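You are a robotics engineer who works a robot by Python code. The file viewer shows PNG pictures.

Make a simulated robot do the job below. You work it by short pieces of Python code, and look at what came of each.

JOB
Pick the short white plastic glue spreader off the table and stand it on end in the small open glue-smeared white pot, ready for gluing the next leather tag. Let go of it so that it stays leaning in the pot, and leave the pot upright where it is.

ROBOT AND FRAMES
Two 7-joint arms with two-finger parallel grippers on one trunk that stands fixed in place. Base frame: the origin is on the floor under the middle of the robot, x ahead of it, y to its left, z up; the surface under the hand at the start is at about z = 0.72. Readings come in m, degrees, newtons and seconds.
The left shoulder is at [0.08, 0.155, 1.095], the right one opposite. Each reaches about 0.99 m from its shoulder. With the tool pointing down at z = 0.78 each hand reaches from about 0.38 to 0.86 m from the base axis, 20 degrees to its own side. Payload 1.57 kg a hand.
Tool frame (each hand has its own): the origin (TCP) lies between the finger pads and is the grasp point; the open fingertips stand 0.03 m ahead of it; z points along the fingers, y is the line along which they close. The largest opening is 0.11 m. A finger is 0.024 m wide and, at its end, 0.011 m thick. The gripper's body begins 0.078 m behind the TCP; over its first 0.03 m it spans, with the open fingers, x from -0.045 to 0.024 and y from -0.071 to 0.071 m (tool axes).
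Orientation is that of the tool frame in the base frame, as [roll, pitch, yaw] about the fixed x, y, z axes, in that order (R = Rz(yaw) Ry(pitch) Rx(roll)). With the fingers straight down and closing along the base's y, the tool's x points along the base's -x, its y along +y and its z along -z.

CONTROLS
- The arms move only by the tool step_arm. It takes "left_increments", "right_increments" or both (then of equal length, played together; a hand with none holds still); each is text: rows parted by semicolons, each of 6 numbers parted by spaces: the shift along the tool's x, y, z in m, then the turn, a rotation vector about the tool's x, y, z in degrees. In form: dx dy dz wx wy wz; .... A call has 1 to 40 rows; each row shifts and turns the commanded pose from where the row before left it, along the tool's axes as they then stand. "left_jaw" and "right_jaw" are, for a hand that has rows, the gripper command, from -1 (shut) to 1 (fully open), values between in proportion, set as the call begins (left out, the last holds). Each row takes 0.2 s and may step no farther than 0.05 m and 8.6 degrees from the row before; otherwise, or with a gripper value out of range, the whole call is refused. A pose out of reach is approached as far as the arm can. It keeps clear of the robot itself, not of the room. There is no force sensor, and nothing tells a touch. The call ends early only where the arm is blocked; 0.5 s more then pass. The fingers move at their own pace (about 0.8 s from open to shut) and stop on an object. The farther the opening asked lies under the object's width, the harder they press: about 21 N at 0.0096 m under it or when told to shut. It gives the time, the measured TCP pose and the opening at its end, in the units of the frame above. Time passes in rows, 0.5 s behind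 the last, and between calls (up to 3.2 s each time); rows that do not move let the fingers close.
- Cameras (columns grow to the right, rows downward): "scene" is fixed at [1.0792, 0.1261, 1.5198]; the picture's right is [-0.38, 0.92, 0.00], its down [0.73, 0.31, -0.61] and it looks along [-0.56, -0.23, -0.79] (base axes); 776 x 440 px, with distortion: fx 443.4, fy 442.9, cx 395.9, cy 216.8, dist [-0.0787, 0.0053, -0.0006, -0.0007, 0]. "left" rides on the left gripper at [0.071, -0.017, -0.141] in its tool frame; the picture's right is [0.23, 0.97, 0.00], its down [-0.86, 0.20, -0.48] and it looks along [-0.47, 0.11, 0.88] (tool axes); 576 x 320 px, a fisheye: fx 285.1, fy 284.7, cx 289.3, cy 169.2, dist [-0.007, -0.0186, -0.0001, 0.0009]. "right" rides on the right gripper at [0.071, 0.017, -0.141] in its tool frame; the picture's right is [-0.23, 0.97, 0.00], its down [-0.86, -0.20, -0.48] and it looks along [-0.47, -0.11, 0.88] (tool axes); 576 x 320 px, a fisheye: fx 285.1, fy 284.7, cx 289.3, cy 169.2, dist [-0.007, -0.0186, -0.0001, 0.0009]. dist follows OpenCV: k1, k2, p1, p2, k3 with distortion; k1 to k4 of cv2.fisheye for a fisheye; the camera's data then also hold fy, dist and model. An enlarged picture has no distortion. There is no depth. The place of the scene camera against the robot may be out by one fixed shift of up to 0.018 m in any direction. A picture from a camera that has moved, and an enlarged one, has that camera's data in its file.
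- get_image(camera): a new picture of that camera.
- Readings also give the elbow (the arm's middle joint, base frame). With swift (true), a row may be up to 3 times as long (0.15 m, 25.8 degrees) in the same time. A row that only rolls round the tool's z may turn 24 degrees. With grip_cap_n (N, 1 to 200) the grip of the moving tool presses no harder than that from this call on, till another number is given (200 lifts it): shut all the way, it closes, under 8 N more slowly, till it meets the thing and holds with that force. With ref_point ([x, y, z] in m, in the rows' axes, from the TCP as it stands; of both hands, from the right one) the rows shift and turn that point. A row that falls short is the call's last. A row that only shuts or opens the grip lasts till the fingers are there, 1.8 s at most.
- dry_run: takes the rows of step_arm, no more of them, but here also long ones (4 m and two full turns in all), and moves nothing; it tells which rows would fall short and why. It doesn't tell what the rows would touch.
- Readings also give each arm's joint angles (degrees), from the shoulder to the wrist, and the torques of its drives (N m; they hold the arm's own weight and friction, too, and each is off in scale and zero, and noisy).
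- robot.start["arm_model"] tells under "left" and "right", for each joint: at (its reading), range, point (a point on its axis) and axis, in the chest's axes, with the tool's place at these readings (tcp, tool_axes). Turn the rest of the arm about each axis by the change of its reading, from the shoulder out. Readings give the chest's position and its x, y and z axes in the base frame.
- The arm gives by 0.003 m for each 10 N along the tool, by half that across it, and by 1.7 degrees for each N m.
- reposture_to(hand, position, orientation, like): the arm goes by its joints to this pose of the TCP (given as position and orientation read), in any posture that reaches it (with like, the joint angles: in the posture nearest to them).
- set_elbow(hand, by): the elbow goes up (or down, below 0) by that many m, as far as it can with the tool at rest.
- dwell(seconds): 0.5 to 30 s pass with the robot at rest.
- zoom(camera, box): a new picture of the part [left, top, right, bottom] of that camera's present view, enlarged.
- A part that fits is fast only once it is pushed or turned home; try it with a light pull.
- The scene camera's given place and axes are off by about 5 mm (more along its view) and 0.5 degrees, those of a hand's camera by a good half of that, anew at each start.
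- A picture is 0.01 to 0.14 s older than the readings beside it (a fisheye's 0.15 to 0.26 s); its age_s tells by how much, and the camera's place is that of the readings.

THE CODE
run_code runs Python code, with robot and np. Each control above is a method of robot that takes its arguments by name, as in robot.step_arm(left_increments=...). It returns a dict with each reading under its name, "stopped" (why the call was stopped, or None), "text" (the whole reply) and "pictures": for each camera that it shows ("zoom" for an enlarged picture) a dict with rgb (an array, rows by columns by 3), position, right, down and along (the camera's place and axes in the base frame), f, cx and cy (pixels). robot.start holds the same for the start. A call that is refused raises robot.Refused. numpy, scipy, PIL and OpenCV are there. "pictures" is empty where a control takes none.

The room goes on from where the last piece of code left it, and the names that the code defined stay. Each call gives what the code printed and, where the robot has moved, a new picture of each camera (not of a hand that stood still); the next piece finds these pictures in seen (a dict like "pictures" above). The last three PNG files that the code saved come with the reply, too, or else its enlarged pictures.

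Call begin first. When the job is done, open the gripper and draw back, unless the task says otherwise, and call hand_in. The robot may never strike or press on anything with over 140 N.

Request:
begin()

```text
The code runs in /workdir/runs/start0.
time: 0.0
left_position: [0.5572, 0.1259, 1.0835]
left_orientation: [-179.9, 0.1, -179.9]
left_width: 0.1099
left_joint angles: [-9.3, 19.0, -1.4, 101.3, -10.0, 61.4, 12.9]
left_joint torques: [-3.03, -18.04, 0.56, -8.61, 0.09, 0.01, -0.14]
left_elbow: [0.2415, 0.1884, 1.4515]
right_position: [0.5574, -0.3444, 1.0751]
right_orientation: [-179.9, 0.0, 180.0]
right_width: 0.11
right_joint angles: [18.1, 20.3, 0.0, 94.3, -9.7, 63.0, -13.9]
right_joint torques: [-1.61, -17.45, 1.96, -7.62, 0.23, -0.15, -0.13]
right_elbow: [0.2409, -0.2654, 1.4357]
chest position: [0.0788, 0.0041, 1.1005]
chest axes: [[1.0, 0.0, 0.0016], [0.0, 1.0, -0.0031], [-0.0016, 0.0031, 1.0]]
at 0 s; pictures: scene, right, left
```

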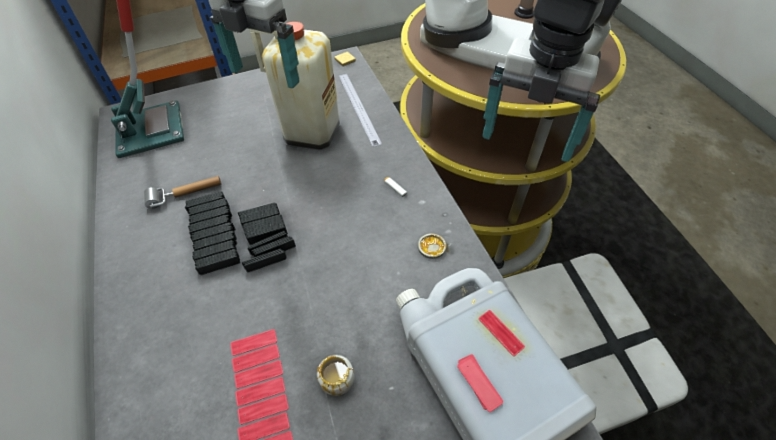

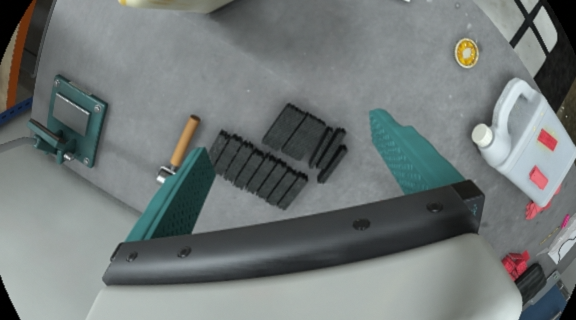

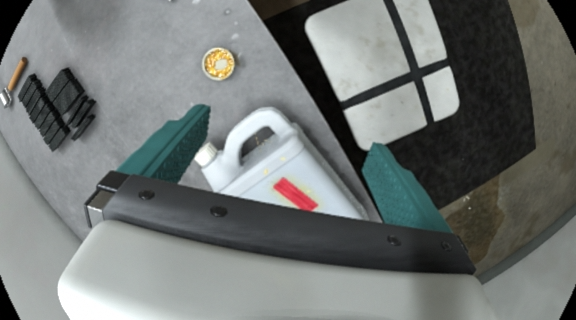

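```python
import numpy as np
print(robot.start.keys())
for k,v in robot.start['pictures'].items():
    print(k,{a:b for a,b in v.items() if a!='rgb'})
print(robot.start['arm_model'])
from PIL import Image
z1=robot.zoom(camera='scene',box=[356,160,446,220])
Image.fromarray(z1['pictures']['zoom']['rgb']).save('a.png')
z2=robot.zoom(camera='scene',box=[290,340,390,410])
Image.fromarray(z2['pictures']['zoom']['rgb']).save('b.png')
z3=robot.zoom(camera='scene',box=[310,30,470,280])
Image.fromarray(z3['pictures']['zoom']['rgb']).save('c.png')
print({a:b for a,b in z1['pictures']['zoom'].items() if a!='rgb'}, z1['pictures']['zoom']['rgb'].shape)
print(z1['text'])
```

```text
dict_keys(['stopped', 'text', 'time', 'left_position', 'left_orientation', 'left_width', 'left_joint angles', 'left_joint torques', 'left_elbow', 'right_position', 'right_orientation', 'right_width', 'right_joint angles', 'right_joint torques', 'right_elbow', 'chest position', 'chest axes', 'pictures', 'arm_model'])
scene {'position': array([1.0792, 0.1261, 1.5198]), 'right': array([-0.384 ,  0.9233,  0.    ]), 'down': array([ 0.734 ,  0.3053, -0.6067]), 'along': array([-0.5602, -0.233 , -0.7949]), 'f': 443.4, 'cx': 395.9, 'cy': 216.8, 'fy': 442.9, 'dist': array([-0.0787,  0.0053, -0.0006, -0.0007,  0.    ]), 'model': 'radial', 'age_s': 0.103}
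right {'position': array([ 0.486 , -0.3281,  1.2167]), 'right': array([ 0.2284,  0.9735, -0.0013]), 'down': array([ 0.8549, -0.1999,  0.4786]), 'along': array([ 0.4658, -0.1104, -0.878 ]), 'f': 285.1, 'cx': 289.3, 'cy': 169.2, 'fy': 284.7, 'dist': array([-0.007 , -0.0186, -0.0001,  0.0009]), 'model': 'fisheye', 'age_s': 0.241}
left {'position': array([0.4843, 0.1094, 1.2214]), 'right': array([-0.228 ,  0.9736, -0.0032]), 'down': array([0.8541, 0.2015, 0.4795]), 'along': array([ 0.4675,  0.1067, -0.8775]), 'f': 285.1, 'cx': 289.3, 'cy': 169.2, 'fy': 284.7, 'dist': array([-0.007 , -0.0186, -0.0001,  0.0009]), 'model': 'fisheye', 'age_s': 0.19}
{'left': {'at': [-9.28, 18.99, -1.37, 101.26, -9.96, 61.44, 12.89], 'range': [[-129.0, 129.0], [-84.0, 118.0], [-147.0, 147.0], [2.0, 147.0], [-164.0, 164.0], [-115.0, 115.0], [-172.0, 172.0]], 'point': [[0.0015, 0.1282, -0.1529], [0.0017, 0.1516, -0.0047], [0.0397, 0.1629, 0.1061], [0.1644, 0.1824, 0.3529], [0.2788, 0.1631, 0.3327], [0.481, 0.1173, 0.219], [0.4809, 0.1177, 0.149]], 'axis': [[0.0016, 0.1563, 0.9877], [0.1611, 0.9748, -0.1545], [-0.3227, -0.0959, -0.9416], [0.1388, 0.9793, -0.1473], [-0.8552, 0.1935, 0.4808], [0.2231, 0.9748, 0.0045], [0.0021, -0.0051, 1.0]], 'slides': [False, False, False, False, False, False, False], 'tcp': [0.4805, 0.1186, -0.024], 'tool_axes': [[-1.0, 0.0, 0.0021], [0.0, 1.0, 0.0051], [-0.0021, 0.0051, -1.0]]}, 'right': {'at': [18.07, 20.26, -0.05, 94.3, -9.66, 62.95, -13.9], 'range': [[-129.0, 129.0], [-84.0, 118.0], [-147.0, 147.0], [2.0, 147.0], [-164.0, 164.0], [-115.0, 115.0], [-172.0, 172.0]], 'point': [[0.0015, -0.134, -0.1537], [0.0017, -0.1584, -0.0057], [0.0406, -0.1888, 0.1011], [0.1657, -0.2686, 0.3353], [0.2772, -0.3028, 0.3181], [0.4814, -0.3528, 0.2099], [0.4813, -0.3525, 0.1399]],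 'axis': [[-0.0016, 0.1624, -0.9867], [0.3104, 0.9381, 0.1539], [0.3307, -0.2583, 0.9077], [0.3112, 0.9379, 0.1535], [0.8637, -0.2116, -0.4575], [0.2402, 0.9707, 0.0044], [-0.0019, 0.005, -1.0]], 'slides': [False, False, False, False, False, False, False], 'tcp': [0.4809, -0.3516, -0.0331], 'tool_axes': [[-1.0, 0.0, 0.0019], [0.0, 1.0, 0.005], [-0.0019, 0.005, -1.0]]}}
{'position': array([1.0792, 0.1261, 1.5198]), 'right': array([-0.384 ,  0.9233,  0.    ]), 'down': array([ 0.734 ,  0.3053, -0.6067]), 'along': array([-0.5602, -0.233 , -0.7949]), 'f': 3261.1, 'cx': 350.3, 'cy': 419.1, 'age_s': 0.103} (443, 776, 3)
7.35 times; it has an f, cx and cy of its own
at 0 s; pictures: a.png, b.png, c.png
```

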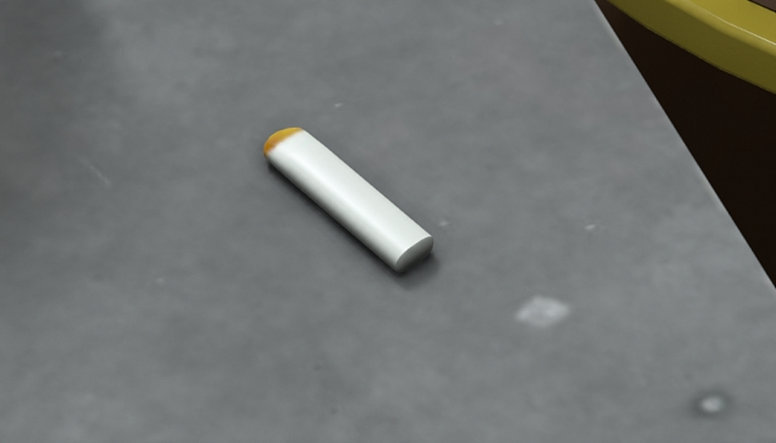

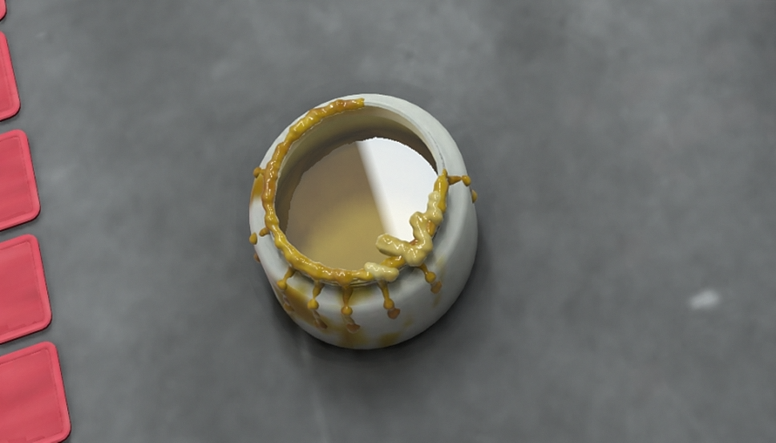

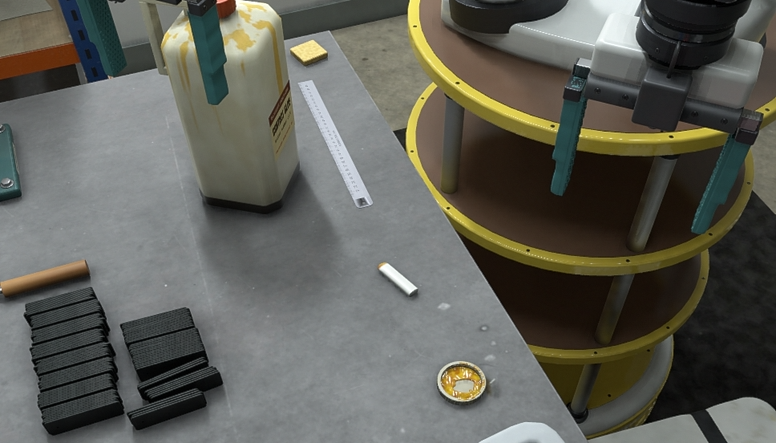

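```python
import cv2
from scipy.spatial.transform import Rotation as Rot
def ray(p,u,v):
    m=p.get('model',None)
    fy=p.get('fy',p['f'])
    K=np.array([[p['f'],0,p['cx']],[0,fy,p['cy']],[0,0,1.]])
    pt=np.array([[[u,v]]],float)
    if m=='fisheye':
        x,y=cv2.fisheye.undistortPoints(pt,K,np.array(p['dist'],float))[0,0]
    elif m=='radial':
        x,y=cv2.undistortPoints(pt,K,np.array(p['dist'],float))[0,0]
    else:
        x,y=(u-p['cx'])/p['f'],(v-p['cy'])/fy
    d=x*np.array(p['right'])+y*np.array(p['down'])+np.array(p['along'])
    return np.array(p['position']),d/np.linalg.norm(d)
def onz(p,u,v,z):
    o,d=ray(p,u,v); return o+d*(z-o[2])/d[2]
def proj(p,X):
    X=np.atleast_2d(X)-p['position']
    c=np.stack([X@p['right'],X@p['down'],X@p['along']],1)
    m=p.get('model',None); fy=p.get('fy',p['f'])
    K=np.array([[p['f'],0,p['cx']],[0,fy,p['cy']],[0,0,1.]])
    if m=='fisheye':
        return cv2.fisheye.projectPoints(c[None],np.zeros(3),np.zeros(3),K,np.array(p['dist'],float))[0][0]
    if m=='radial':
        return cv2.projectPoints(c,np.zeros(3),np.zeros(3),K,np.array(p['dist'],float))[0][:,0]
    return np.stack([c[:,0]/c[:,2]*p['f']+p['cx'],c[:,1]/c[:,2]*fy+p['cy']],1)
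def tri(rays):
    A=np.zeros((3,3));b=np.zeros(3)
    for o,d in rays:
        M=np.eye(3)-np.outer(d,d);A+=M;b+=M@o
    X=np.linalg.solve(A,b)
    return X,[round(float(np.linalg.norm(np.cross(X-o,d))),4) for o,d in rays]
np.set_printoptions(precision=4,suppress=True)
Z1=z1['pictures']['zoom'];Z2=z2['pictures']['zoom'];S=robot.start['pictures']['scene']
print('tip',onz(Z1,280,140,0.725),'butt',onz(Z1,415,254,0.725))
print('w',onz(Z1,396,268,0.725),onz(Z1,433,240,0.725))
for z in (0.75,0.76,0.77,0.78):
    print('pot rim',z,onz(Z2,358,190,z),onz(Z2,272,190,z),onz(Z2,445,190,z))
print('pot bottom front',onz(Z2,365,348,0.72))
for n,(u,v) in dict(lid=(432,245),jugb=(308,146),jug2=(338,128),ruler=(376,143),edge1=(400,116),edge2=(490,260),can=(408,298),can2=(470,272),blk=(294,243),red=(285,390)).items():
    print(n,onz(S,u,v,0.72))
L=robot.start['pictures']['left'];Rr=robot.start['pictures']['right']
print(tri([ray(S,432,245),ray(L,219,63),ray(Rr,466,53)]))
```

```text
tip [ 0.4216 -0.1724  0.725 ] butt [ 0.45   -0.1133  0.725 ]
w [ 0.4577 -0.1167  0.725 ] [ 0.4423 -0.1101  0.725 ]
pot rim 0.75 [ 0.8891 -0.0685  0.75  ] [ 0.8985 -0.0912  0.75  ] [ 0.8795 -0.0455  0.75  ]
pot rim 0.76 [ 0.8916 -0.066   0.76  ] [ 0.9009 -0.0883  0.76  ] [ 0.8821 -0.0433  0.76  ]
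pot rim 0.77 [ 0.894  -0.0634  0.77  ] [ 0.9032 -0.0855  0.77  ] [ 0.8847 -0.0411  0.77  ]
pot rim 0.78 [ 0.8965 -0.0609  0.78  ] [ 0.9056 -0.0827  0.78  ] [ 0.8873 -0.0388  0.78  ]
pot bottom front [ 0.9209 -0.0534  0.72  ]
lid [ 0.5566 -0.0066  0.72  ]
jugb [ 0.3894 -0.4081  0.72  ]
jug2 [ 0.2974 -0.3678  0.72  ]
ruler [ 0.3118 -0.2492  0.72  ]
edge1 [ 0.1878 -0.2323  0.72  ]
edge2 [0.5455 0.1203 0.72  ]
can [ 0.6947 -0.0076  0.72  ]
can2 [0.5899 0.0895 0.72  ]
blk [ 0.6673 -0.2858  0.72  ]
red [ 0.9478 -0.1412  0.72  ]
(array([ 0.5703, -0.0021,  0.7331]), [0.0047, 0.0054, 0.0057])
at 0 s; pictures: none, as the robot has not moved
```

```python
state=dict(robot.start)
def upd(r):
    for k,v in r.items():
        if k.startswith(('left_','right_')) or k=='time': state[k]=v
    return r
def pose(h):
    return np.array(state[h+'_position'],float),Rot.from_euler('xyz',state[h+'_orientation'],degrees=True).as_matrix()
def rows_for(p0,R0,wps,ds=0.03,da=6.0):
    rows=[]
    for p1,R1 in wps:
        p1=np.array(p1,float)
        rv=Rot.from_matrix(R0.T@R1).as_rotvec()
        n=int(max(1,np.ceil(np.linalg.norm(p1-p0)/ds),np.ceil(np.degrees(np.linalg.norm(rv))/da)))
        Rc=R0.copy()
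        for i in range(n):
            d=Rc.T@((p1-p0)/n)
            rows.append(list(d)+list(np.degrees(rv/n)))
            Rc=Rc@Rot.from_rotvec(rv/n).as_matrix()
        p0,R0=p1,R1
    return rows
def txt(rows): return '; '.join(' '.join('%.5f'%x for x in r) for r in rows)
def dry(h,wps,ds=0.045,da=8):
    rows=rows_for(*pose(h),wps,ds,da)
    r=robot.dry_run(**{h+'_increments':txt(rows)})
    print(len(rows),r['text']);return r
def show(h):
    print(h,state[h+'_position'],state[h+'_orientation'],'w',state[h+'_width'],'q',state[h+'_joint angles'],'elbow',state[h+'_elbow'])
def go(h,wps,ds=0.03,da=6.0,jaw=None,**kw):
    rows=rows_for(*pose(h),wps,ds,da)
    for i in range(0,len(rows),40):
        a={h+'_increments':txt(rows[i:i+40])}
        if jaw is not None:a[h+'_jaw']=jaw
        r=upd(robot.step_arm(**a,**kw))
        if r['stopped']:
            print('STOPPED',r['stopped'],r['text']);break
    p,R=pose(h)
    show(h);print(' err',p-np.array(wps[-1][0]),np.degrees(Rot.from_matrix(R.T@wps[-1][1]).as_rotvec()))
    return r
def Rtool(az,tilt,cam):
    # fingers point toward azimuth az, tilt degrees off straight down; cam=+1 camera on top, -1 underneath
    a=np.radians(az);t=np.radians(tilt)
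    hdir=np.array([np.cos(a),np.sin(a),0]);up=np.array([0,0,1.])
    z=hdir*np.sin(t)-up*np.cos(t)
    x=cam*(hdir*np.cos(t)+up*np.sin(t))
    return np.stack([x,np.cross(z,x),z],1)
azs=np.degrees(np.arctan2(-0.1724+0.1133,0.4216-0.45));print(azs)
Rg=Rtool(azs,45,1)
dry('right',[((0.80,-0.16,0.93),Rtool(15,20,-1))])
dry('left',[((0.50,-0.06,0.92),Rtool(azs,20,1))])
dry('left',[((0.50,-0.06,0.92),Rtool(azs,20,1)),((0.455,-0.105,0.75),Rg)])
dry('left',[((0.85,-0.066,0.95),Rtool(15,45,-1)),((0.87,-0.066,0.80),Rtool(15,45,-1))])
dry('right',[((0.85,-0.066,0.95),Rtool(15,45,-1)),((0.87,-0.066,0.80),Rtool(15,45,-1))])
```

```text
-115.6662143271117
8 every row is in reach
9 every row is in reach
14 every row is in reach
13 every row is in reach
14 every row is in reach
at 0 s; pictures: scene
```

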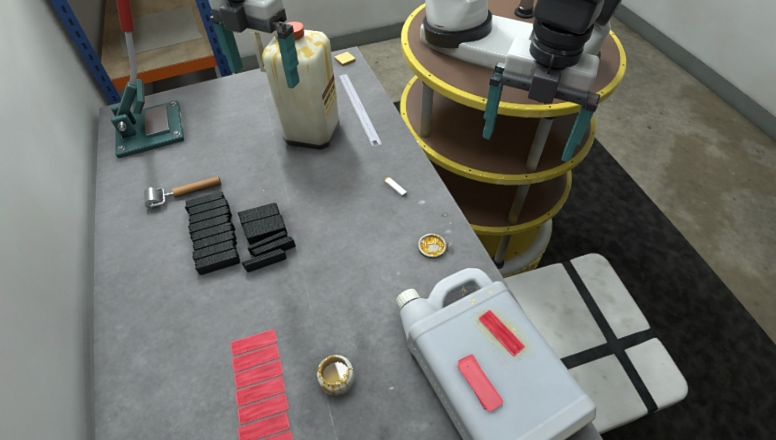

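```python
print(onz(S,97,200,0.72),onz(S,95,430,0.72))
r=go('right',[((0.82,-0.14,0.90),Rtool(25,15,-1))])
```

```text
[ 0.7469 -0.7974  0.72  ] [ 1.1454 -0.4104  0.72  ]
right [0.8237, -0.1401, 0.9001] [-180.0, 15.2, -155.1] w 0.11 q [4.8, 60.7, 8.6, 56.9, -12.6, 49.5, -20.3] elbow [0.4407, -0.2054, 1.2489]
 err [ 0.0037 -0.0001  0.0001] [-0.0261  0.2    -0.0965]
at 4 s; pictures: scene, right
```

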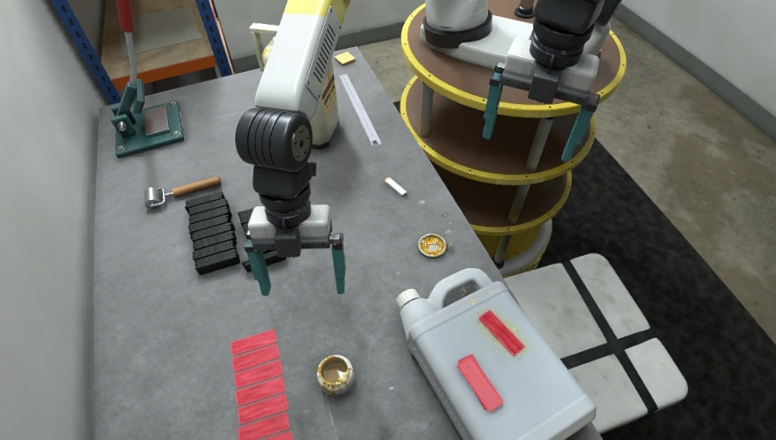

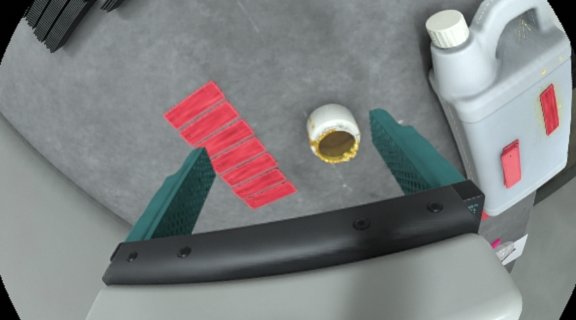

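```python
def zm(cam,box,name):
    z=robot.zoom(camera=cam,box=box)['pictures']['zoom']
    Image.fromarray(z['rgb']).save(name);return z
R1=seen['right'];S1=seen['scene']
ZR1=zm('right',[285,95,385,175],'a.png')
ZS1=zm('scene',[230,195,370,305],'b.png')
ZS2=zm('scene',[470,50,620,170],'c.png')
print({a:b for a,b in ZR1.items() if a!='rgb'},ZR1['rgb'].shape)
```

```text
{'position': array([ 0.7201, -0.1692,  1.0176]), 'right': array([-0.2095,  0.976 ,  0.0599]), 'down': array([0.719 , 0.1122, 0.6859]), 'along': array([ 0.6627,  0.1867, -0.7252]), 'f': 1540.6, 'cx': 23.8, 'cy': 485.6, 'age_s': 0.241} (576, 576, 3)
at 4 s; pictures: a.png, b.png, c.png
```

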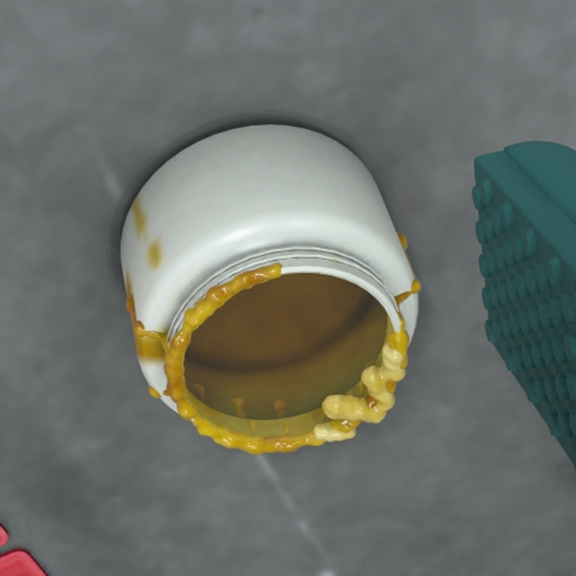

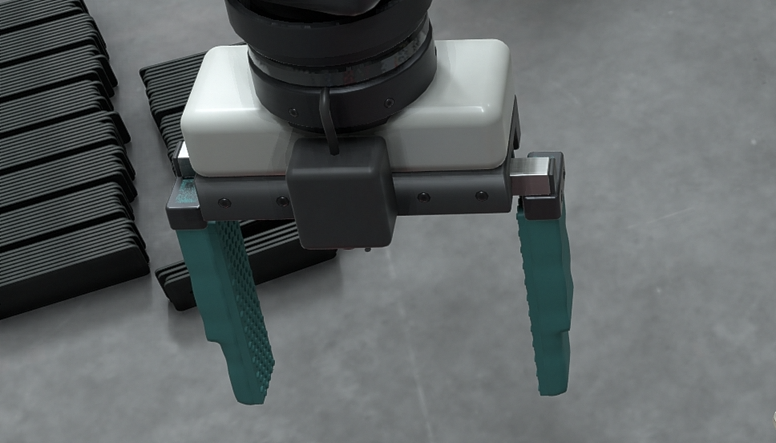

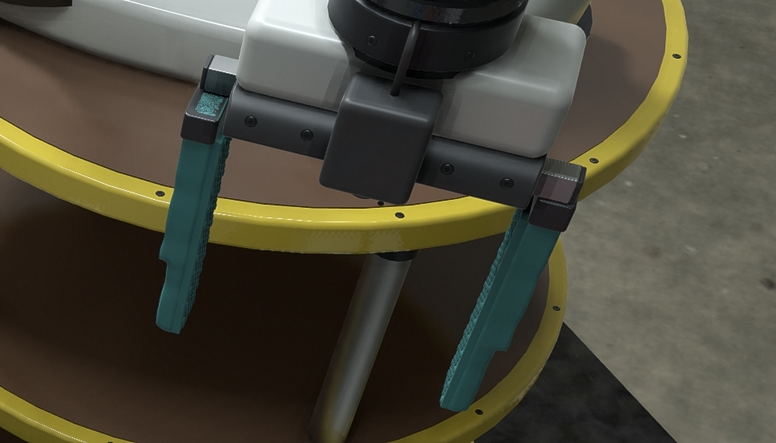

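```python
for a,b in [((277,270),(362,103)),((332,405),(385,243)),((415,286),(467,180))]:
    print(tri([ray(ZR1,*a),ray(Z2,*b)]))
p,R=pose('right')
for sy in (-1,1):
    print([proj(ZS1,p+R@np.array([sx*0.012,sy*0.055,0.03]))[0] for sx in (-1,1)])
p,R=pose('left')
for sy in (-1,1):
    print([proj(ZS2,p+R@np.array([sx*0.012,sy*0.055,0.03]))[0] for sx in (-1,1)])
r=go('right',[((0.88,-0.08,0.87),Rtool(25,-10,-1))])
```

```text
(array([ 0.8747, -0.0716,  0.7795]), [0.0005, 0.0005])
(array([ 0.9063, -0.0485,  0.778 ]), [0.0006, 0.0006])
(array([ 0.8802, -0.0377,  0.7689]), [0.001, 0.001])
[array([269.3582, 436.3815]), array([280.3218, 391.7891])]
[array([544.3715, 426.2712]), array([548.0897, 382.1092])]
[array([186.0145, 355.2421]), array([200.3567, 319.9291])]
[array([446.0968, 426.7623]), array([455.6533, 388.6173])]
right [0.8428, -0.1198, 0.8882] [179.8, 5.9, -155.2] w 0.11 q [-0.9, 78.8, 6.7, 19.8, -13.4, 76.6, -20.8] elbow [0.4732, -0.1499, 1.1321]
 err [-0.0372 -0.0398  0.0182] [ 0.2059 15.9003 -0.1728]
at 5 s; pictures: scene, right
```

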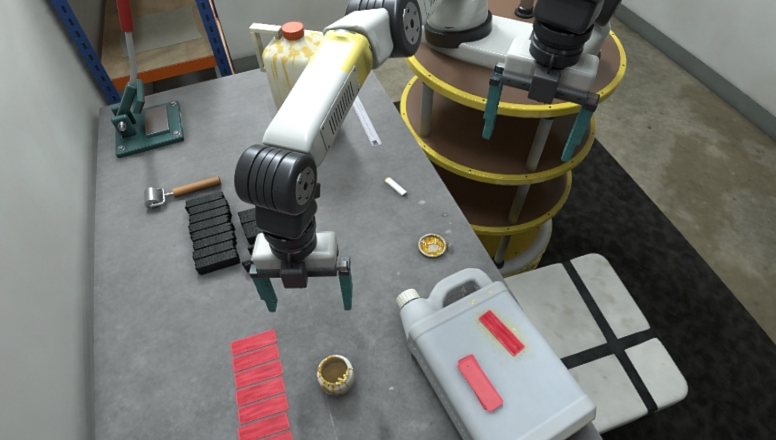

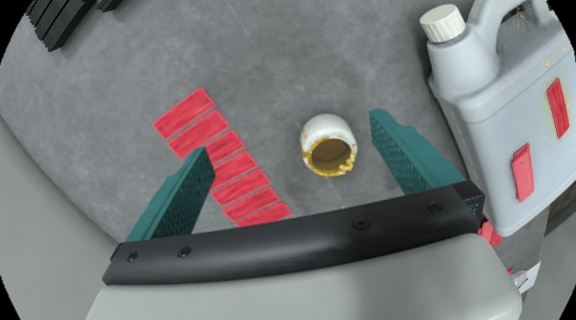

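```python
print(r['text'])
ZR2=zm('right',[280,100,380,190],'a.png')
w=[((0.83,-0.15,0.86),Rtool(45,42,-1))]
dry('right',w)
r=go('right',w)
ZR3=zm('right',[270,40,400,170],'b.png')
```

```text
time: 4.6
left_position: [0.5574, 0.1255, 1.0836]
left_orientation: [-179.9, 0.1, -179.9]
left_width: 0.1099
left_joint angles: [-9.3, 18.8, -1.3, 101.4, -10.0, 61.3, 13.0]
left_joint torques: [-2.73, -17.58, 0.63, -8.77, 0.12, 0.08, -0.15]
left_elbow: [0.24, 0.1863, 1.4536]
right_position: [0.8428, -0.1198, 0.8882]
right_orientation: [179.8, 5.9, -155.2]
right_width: 0.11
right_joint angles: [-0.9, 78.8, 6.7, 19.8, -13.4, 76.6, -20.8]
right_joint torques: [-4.37, -28.7, 1.89, -7.69, 0.15, -0.38, -0.16]
right_elbow: [0.4732, -0.1499, 1.1321]
right hand out of reach, approached as far as the arm can: row 2 (row 2: the arm is stretched; short by 0.003 m and 1.0 degrees)
right joints allow a turn about the tool's z of: [190.0, -150.0]
chest position: [0.0798, 0.0033, 1.101]
chest axes: [[1.0, -0.0002, 0.0009], [0.0002, 1.0, -0.0034], [-0.0009, 0.0034, 1.0]]
6 every row is in reach
right [0.8276, -0.1492, 0.8608] [-179.2, 41.9, -134.4] w 0.11 q [29.6, 65.8, 35.9, 71.4, -7.7, 25.0, -61.0] elbow [0.4133, -0.3367, 1.199]
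 err [-0.0024  0.0008  0.0008] [-0.3989 -0.0969  0.4469]
at 7 s; pictures: scene, right, a.png, b.png
```

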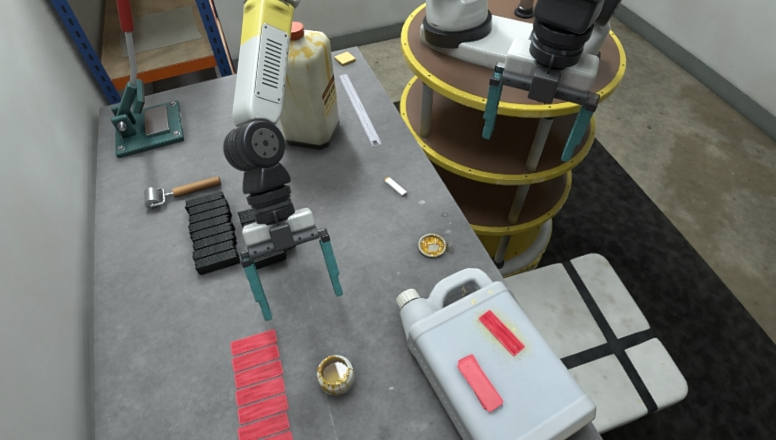

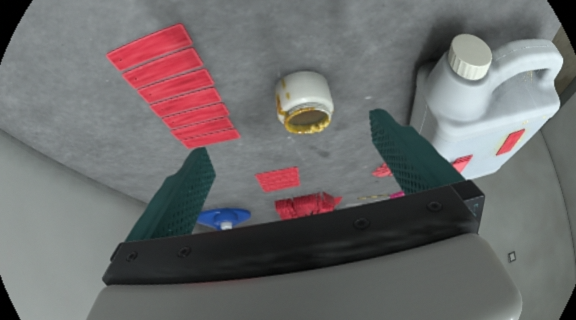

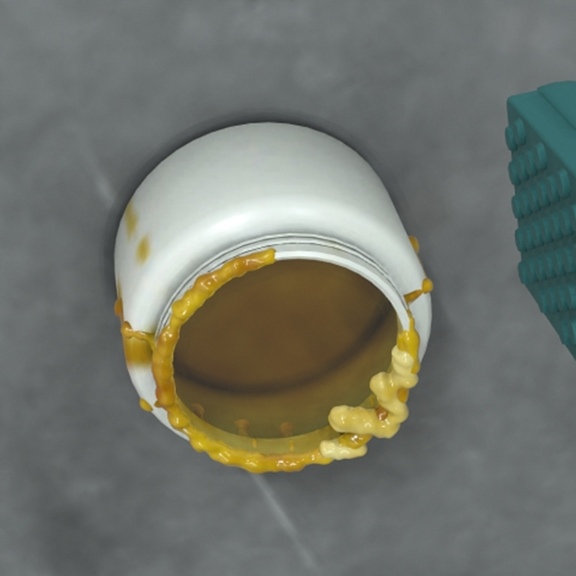

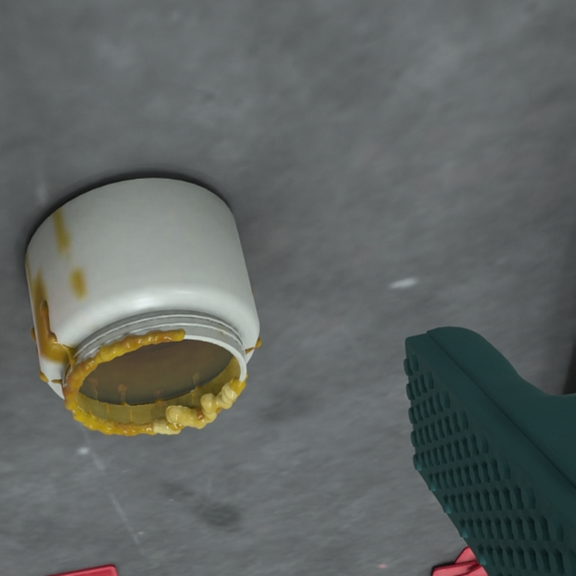

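```python
R3=seen['right']
print('bead end',tri([ray(ZR1,277,270),ray(ZR2,271,257),ray(ZR3,182,335)]))
print('blob',tri([ray(ZR1,332,405),ray(ZR2,338,418),ray(ZR3,172,412)]))
print('drip',tri([ray(ZR1,415,286),ray(ZR2,427,285),ray(ZR3,259,343)]))
print('spot',tri([ray(ZR1,155,253),ray(ZR2,143,248),ray(ZR3,79,283)]))
print('table spot',tri([ray(ZR3,403,283),ray(Z2,704,299)]))
print('red corner',tri([ray(R1,212,80),ray(R3,181,23)]),tri([ray(R1,212,80),ray(R3,181,23),ray(S,274,329)]))
print('red corner2',tri([ray(R1,164,114),ray(R3,107,54)]),tri([ray(R1,164,114),ray(R3,107,54),ray(S,231,342)]))
print('cap',tri([ray(R1,447,25),ray(R3,470,52)]))
from PIL import ImageDraw
def circ(c,r,n=72):
    t=np.linspace(0,2*np.pi,n);return np.array(c)+r*np.stack([np.cos(t),np.sin(t),0*t],1)
def overlay(p,curves,name=None):
    im=Image.fromarray(p['rgb']).copy();d=ImageDraw.Draw(im)
    cols=['red','blue','lime','magenta','cyan','yellow']
    for i,c in enumerate(curves):
        d.line([tuple(x) for x in proj(p,c)],fill=cols[i%6],width=1)
    if name: im.save(name)
    return im
pc=np.array([0.896,-0.0615])
cv=[circ([*pc,0.777],0.022),circ([*pc,0.722],0.029),circ([*pc,0.76],0.03)]
overlay(ZR2,cv,'a.png');overlay(ZR3,cv,'b.png');overlay(Z2,cv,'c.png')
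```

```text
bead end (array([ 0.878 , -0.0698,  0.775 ]), [0.0003, 0.0002, 0.0001])
blob (array([ 0.9087, -0.0476,  0.7757]), [0.0003, 0.0002, 0.0001])
drip (array([ 0.8823, -0.037 ,  0.7667]), [0.0003, 0.0003, 0.0001])
spot (array([ 0.8895, -0.0894,  0.7578]), [0.0002, 0.0002, 0.0003])
table spot (array([0.8758, 0.0313, 0.732 ]), [0.0019, 0.0019])
red corner (array([ 0.8625, -0.2083,  0.7324]), [0.0004, 0.0004]) (array([ 0.86  , -0.2096,  0.7372]), [0.0023, 0.0009, 0.0029])
red corner2 (array([ 0.9113, -0.2641,  0.7363]), [0.0002, 0.0002]) (array([ 0.9135, -0.2672,  0.7357]), [0.0027, 0.0033, 0.006])
cap (array([0.7331, 0.0079, 0.768 ]), [0.0003, 0.0003])
at 7 s; pictures: a.png, b.png, c.png
```

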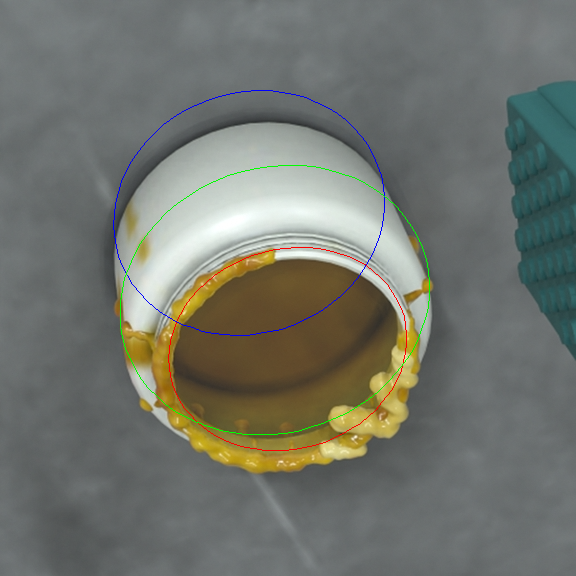

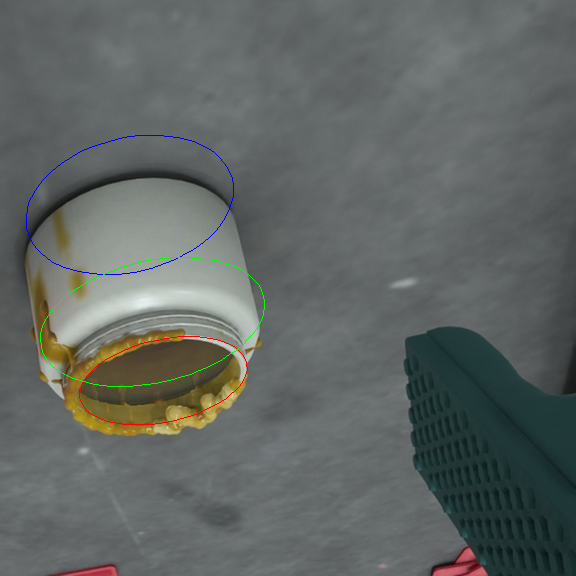

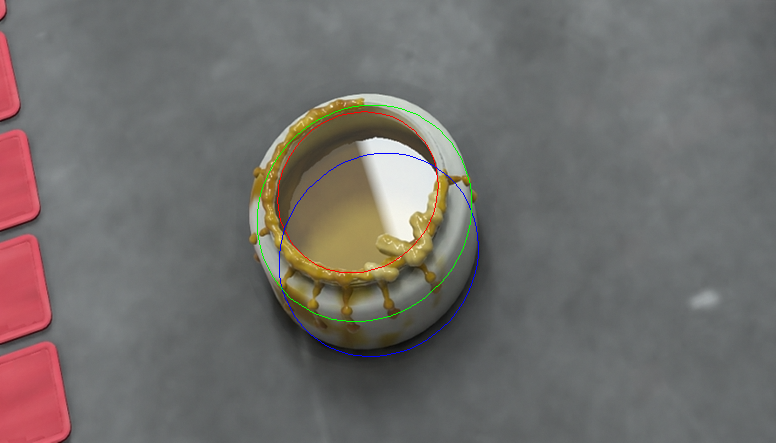

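```python
o,d=ray(S,293,30)
for z in (0.95,1.0,1.05): print(o+d*(z-o[2])/d[2])
r=go('right',[((0.80,-0.20,0.95),Rtool(35,25,-1)),((0.72,-0.36,1.0),Rtool(10,0,-1))])
w=[((0.47,-0.06,0.95),Rtool(azs,5,1)),((0.455,-0.115,0.85),Rtool(azs,15,1))]
dry('left',w)
r=go('left',w)
```

```text
[ 0.2428 -0.4944  0.95  ]
[ 0.3162 -0.4399  1.    ]
[ 0.3896 -0.3855  1.05  ]
right [0.7227, -0.3618, 0.9987] [179.8, 0.1, -170.1] w 0.11 q [18.0, 49.9, 4.1, 55.0, -12.1, 73.2, -22.1] elbow [0.3936, -0.2907, 1.3014]
 err [ 0.0027 -0.0018 -0.0013] [ 0.1999  0.1002 -0.0998]
12 every row is in reach
left [0.4547, -0.1172, 0.847] [-179.9, -14.9, -115.8] w 0.1099 q [-25.9, 43.4, 2.4, 116.1, 12.1, 24.9, 81.3] elbow [0.347, 0.0687, 1.37]
 err [-0.0003 -0.0022 -0.003 ] [-0.0655  0.0999 -0.1293]
at 13 s; pictures: scene, right, left
```

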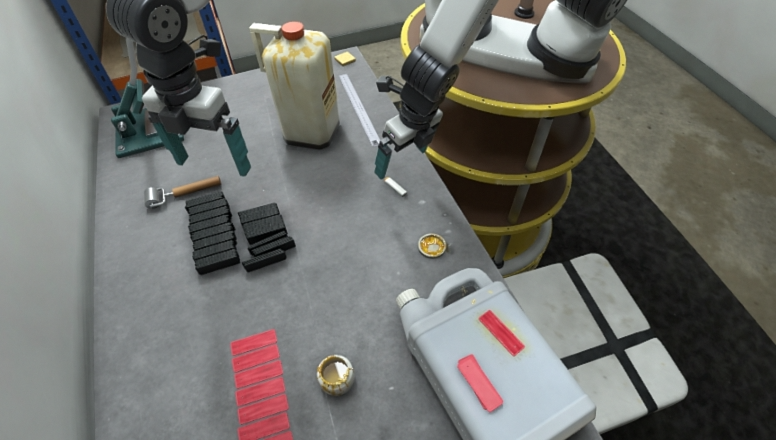

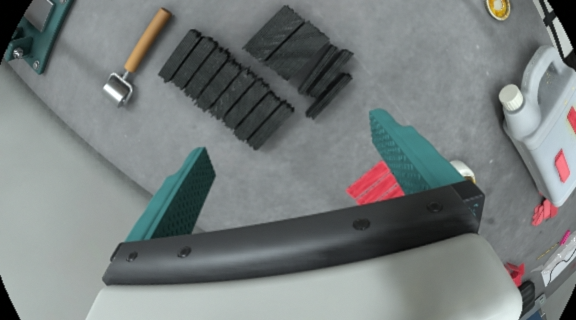

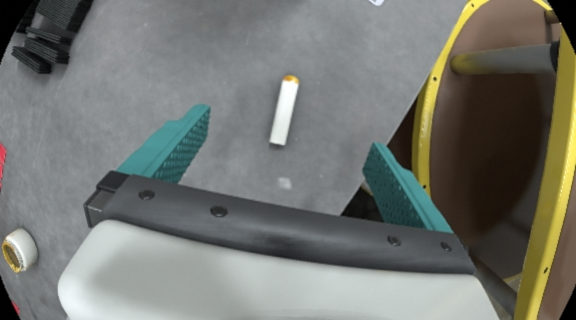

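```python
L1=seen['left']
ZL1=zm('left',[225,65,355,200],'a.png')
w=[((0.485,-0.055,0.83),Rtool(azs,45,1))]
dry('left',w)
r=go('left',w)
L2=seen['left']
```

```text
4 every row is in reach
left [0.4861, -0.0529, 0.8295] [180.0, -45.3, -115.7] w 0.1099 q [13.9, 55.5, 23.8, 108.7, 20.9, 38.5, 50.6] elbow [0.4146, 0.2534, 1.2744]
 err [ 0.0011  0.0021 -0.0005] [ 0.024  -0.3    -0.0238]
at 15 s; pictures: scene, left, a.png
```

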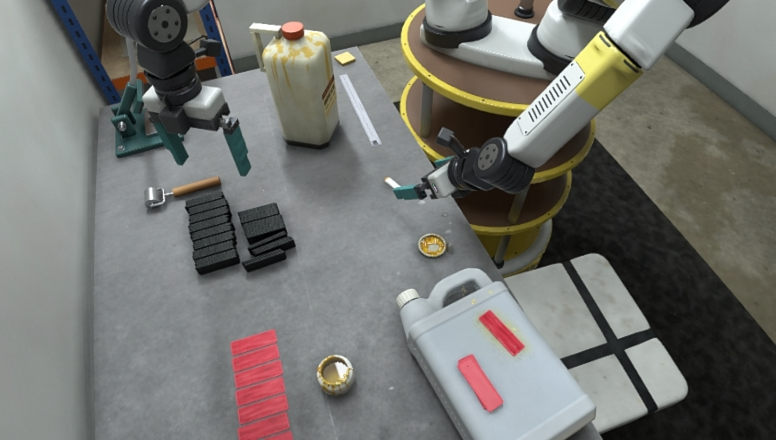

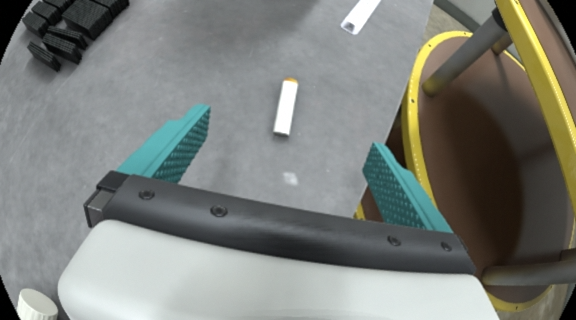

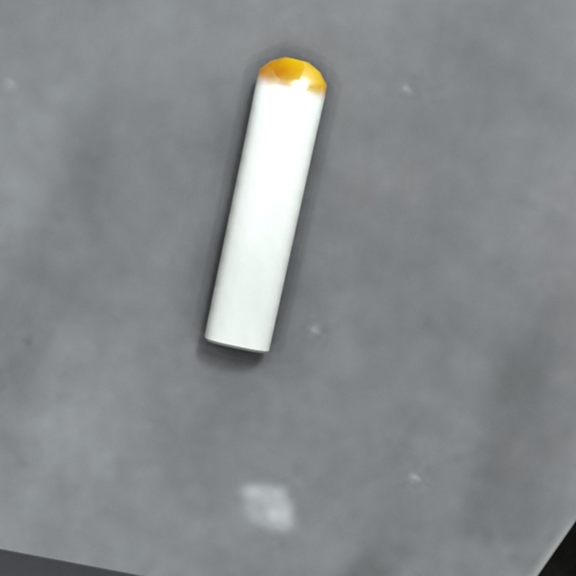

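```python
ZL2=zm('left',[225,65,355,200],'a.png')
ZS3=zm('scene',[360,120,520,220],'b.png')
```

```text
at 15 s; pictures: a.png, b.png
```

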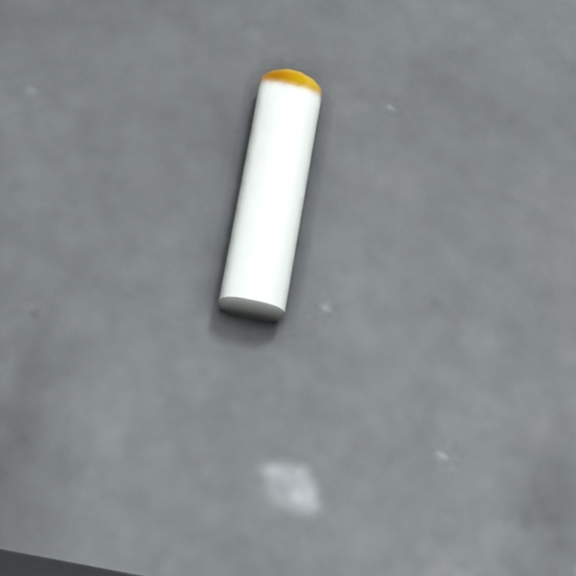

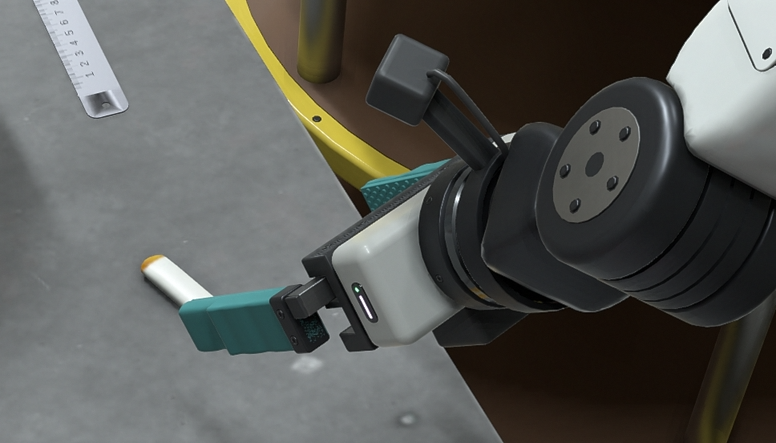

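```python
for n,a,b in [('spotA',(406,89),(390,107)),('spotB',(314,329),(326,307)),('spotC',(414,477),(442,456)),('spotD',(10,84),(31,91)),('big',(268,507),(291,488)),('dark',(27,340),(35,313)),
  ('buttL',(205,337),(219,302)),('buttR',(269,350),(285,315)),('tip',(294,59),(292,71)),('glueL',(257,77),(260,81)),('glueR',(326,91),(322,94))]:
    print(n,tri([ray(ZL1,*a),ray(ZL2,*b)]))
p,R=pose('left')
for nm,P in (('ZL2',ZL2),('L2',L2)):
  for sy in (-1,1):
    print(nm,[proj(P,p+R@np.array([sx*0.012,sy*0.055,0.03]))[0] for sx in (-1,1)])
ZLf1=zm('left',[140,85,240,185],'a.png')
ZLf2=zm('left',[340,125,440,225],'b.png')
def fing(p,R,w):
    out=[]
    for sy in (-1,1):
        out.append(np.array([p+R@np.array([x,sy*w/2,z]) for x,z in [(0.012,-0.03),(0.012,0.03),(-0.012,0.03),(-0.012,-0.03)]]))
    return out
overlay(ZLf1,fing(p,R,0.11),'a.png');overlay(ZLf2,fing(p,R,0.11),'b.png')
```

```text
spotA (array([ 0.408 , -0.1591,  0.7202]), [0.0014, 0.0014])
spotB (array([ 0.4414, -0.1087,  0.7196]), [0.0015, 0.0015])
spotC (array([ 0.4246, -0.0652,  0.7189]), [0.0016, 0.0016])
spotD (array([ 0.4977, -0.1809,  0.7198]), [0.0011, 0.0011])
big (array([ 0.463 , -0.0666,  0.7189]), [0.0014, 0.0014])
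dark (array([ 0.5105, -0.1226,  0.7193]), [0.0012, 0.0012])
buttL (array([ 0.4679, -0.1139,  0.7243]), [0.0012, 0.0012])
buttR (array([ 0.4535, -0.1071,  0.7246]), [0.0014, 0.0014])
tip (array([ 0.4326, -0.1712,  0.7253]), [0.0014, 0.0014])
glueL (array([ 0.4419, -0.1692,  0.7263]), [0.0013, 0.0013])
glueR (array([ 0.4271, -0.1627,  0.7262]), [0.0013, 0.0013])
ZL2 [array([-66.3178, 337.9633]), array([-52.922, 194.729])]
ZL2 [array([581.4028, 472.2073]), array([633.0853, 346.4891])]
L2 [array([200.348 , 208.1193]), array([197.4489, 195.2347])]
L2 [array([337.5051, 233.8256]), array([348.7553, 224.0246])]
at 15 s; pictures: a.png, b.png
```

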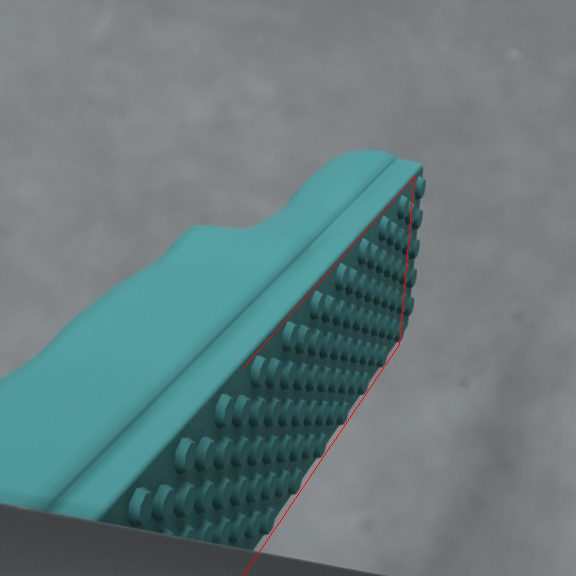

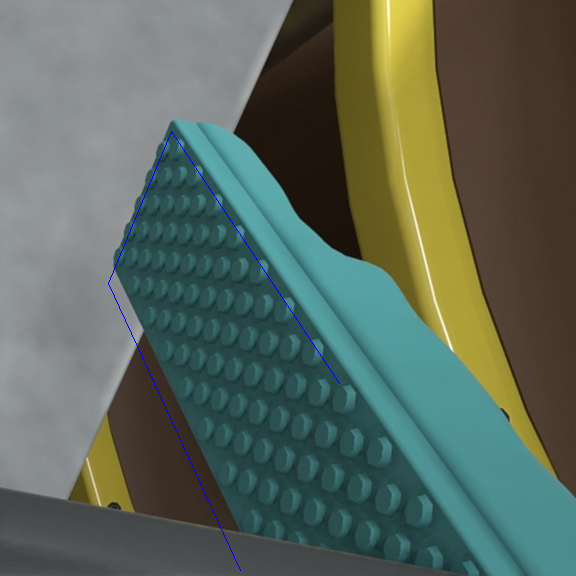

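```python
views=[]
def grab(h,center,half=75,name=None):
    upd(robot.dwell(seconds=0.6))
    P=robot.get_image(camera=h)['pictures'][h]
    u,v=proj(P,np.array(center))[0]
    box=[int(max(0,u-half)),int(max(0,v-half)),int(min(576,u+half)),int(min(320,v+half))]
    z=robot.zoom(camera=h,box=box)['pictures']['zoom']
    if name: Image.fromarray(z['rgb']).save(name)
    return dict(P=P,Z=z,pose=pose(h))
cen=(0.45,-0.125,0.72)
views.append(grab('left',cen))
for i,w in enumerate([((0.47,-0.10,0.79),Rtool(azs,45,1)),((0.50,-0.13,0.80),Rtool(azs-25,35,1)),((0.44,-0.115,0.80),Rtool(azs+20,25,1)),((0.465,-0.10,0.785),Rtool(azs,40,1))]):
    go('left',[w])
    views.append(grab('left',cen,90,'v%d.png'%i))
```

```text
left [0.4695, -0.1023, 0.7945] [179.9, -45.2, -115.7] w 0.1099 q [10.1, 61.5, 25.1, 108.5, 21.9, 31.4, 51.2] elbow [0.4388, 0.2263, 1.2419]
 err [-0.0005 -0.0023  0.0045] [ 0.1239 -0.2    -0.024 ]
left [0.501, -0.1282, 0.7957] [179.9, -34.5, -140.1] w 0.1099 q [-7.4, 62.6, 16.3, 91.2, 7.7, 48.9, 53.7] elbow [0.4406, 0.1206, 1.2525]
 err [ 0.001   0.0018 -0.0043] [-0.2227  0.4996  0.4657]
left [0.4395, -0.1148, 0.8001] [179.9, -24.9, -95.8] w 0.1099 q [-8.2, 49.7, 16.9, 124.3, 29.5, 5.3, 74.1] elbow [0.397, 0.1328, 1.3264]
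 err [-0.0005  0.0002  0.0001] [ 0.1564  0.1001 -0.1212]
left [0.4656, -0.0993, 0.7842] [179.8, -40.1, -115.6] w 0.1099 q [8.4, 60.5, 24.8, 110.2, 16.2, 27.1, 57.5] elbow [0.44, 0.2157, 1.2501]
 err [ 0.0006  0.0007 -0.0008] [ 0.1574 -0.1001  0.0505]
at 24 s; pictures: scene, left, v1.png, v2.png, v3.png
```

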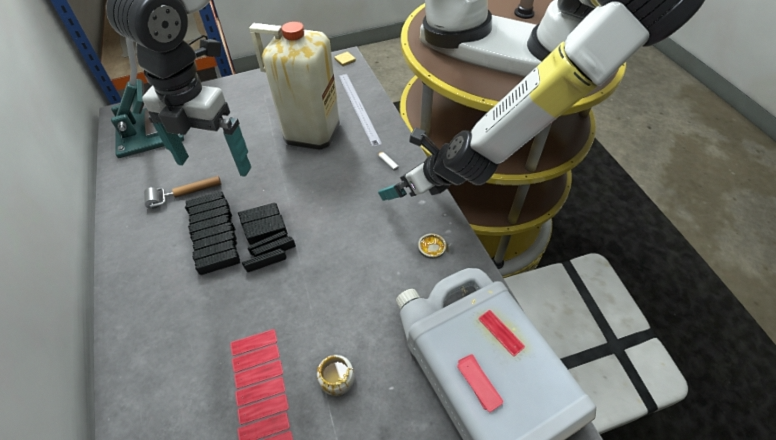

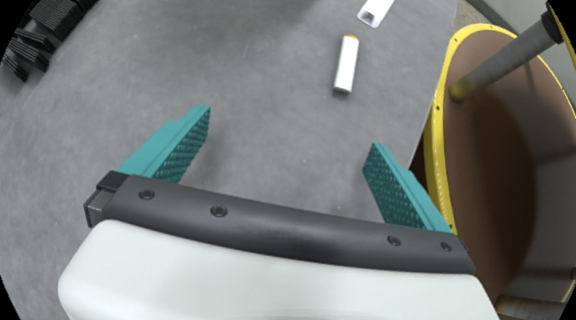

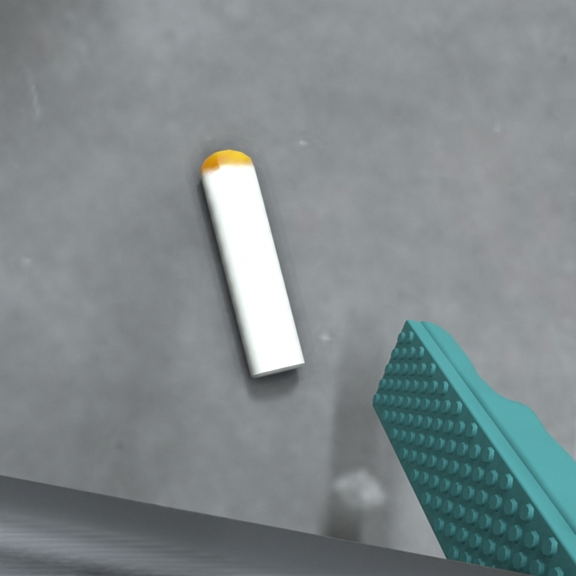

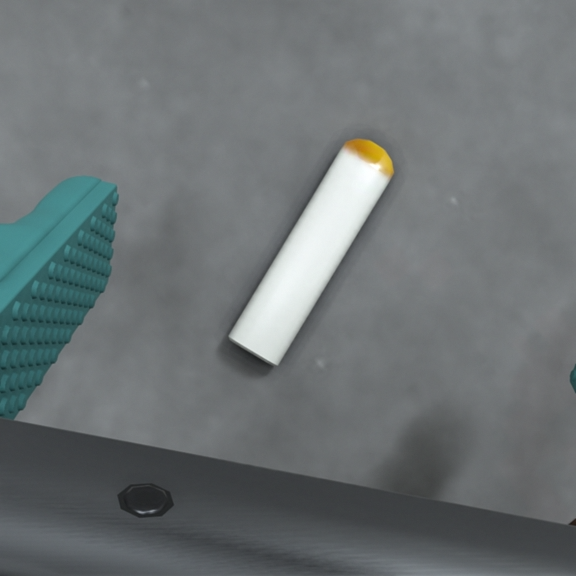

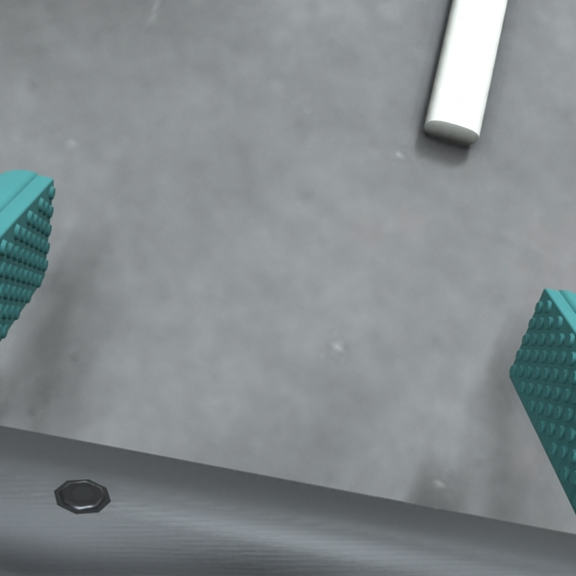

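```python
def zoom_at(h,center,half=75,name=None):
    P=robot.get_image(camera=h)['pictures'][h]
    u,v=proj(P,np.array(center))[0]
    H,W=P['rgb'].shape[:2]
    box=[int(max(0,u-half)),int(max(0,v-half)),int(min(W,u+half)),int(min(H,v+half))]
    z=robot.zoom(camera=h,box=box)['pictures']['zoom']
    if name: Image.fromarray(z['rgb']).save(name)
    return z
print(onz(S,388,160,0.725),onz(S,396,186,0.725))
upd(robot.dwell(seconds=2))
ZL4=zoom_at('left',(0.405,-0.175,0.72),70,'a.png')
ZS4=zm('scene',[345,120,445,190],'b.png')
Image.fromarray(views[1]['Z']['rgb']).save('c.png')
```

```text
[ 0.3614 -0.1939  0.725 ] [ 0.4337 -0.1421  0.725 ]
at 26 s; pictures: scene, a.png, b.png, c.png
```

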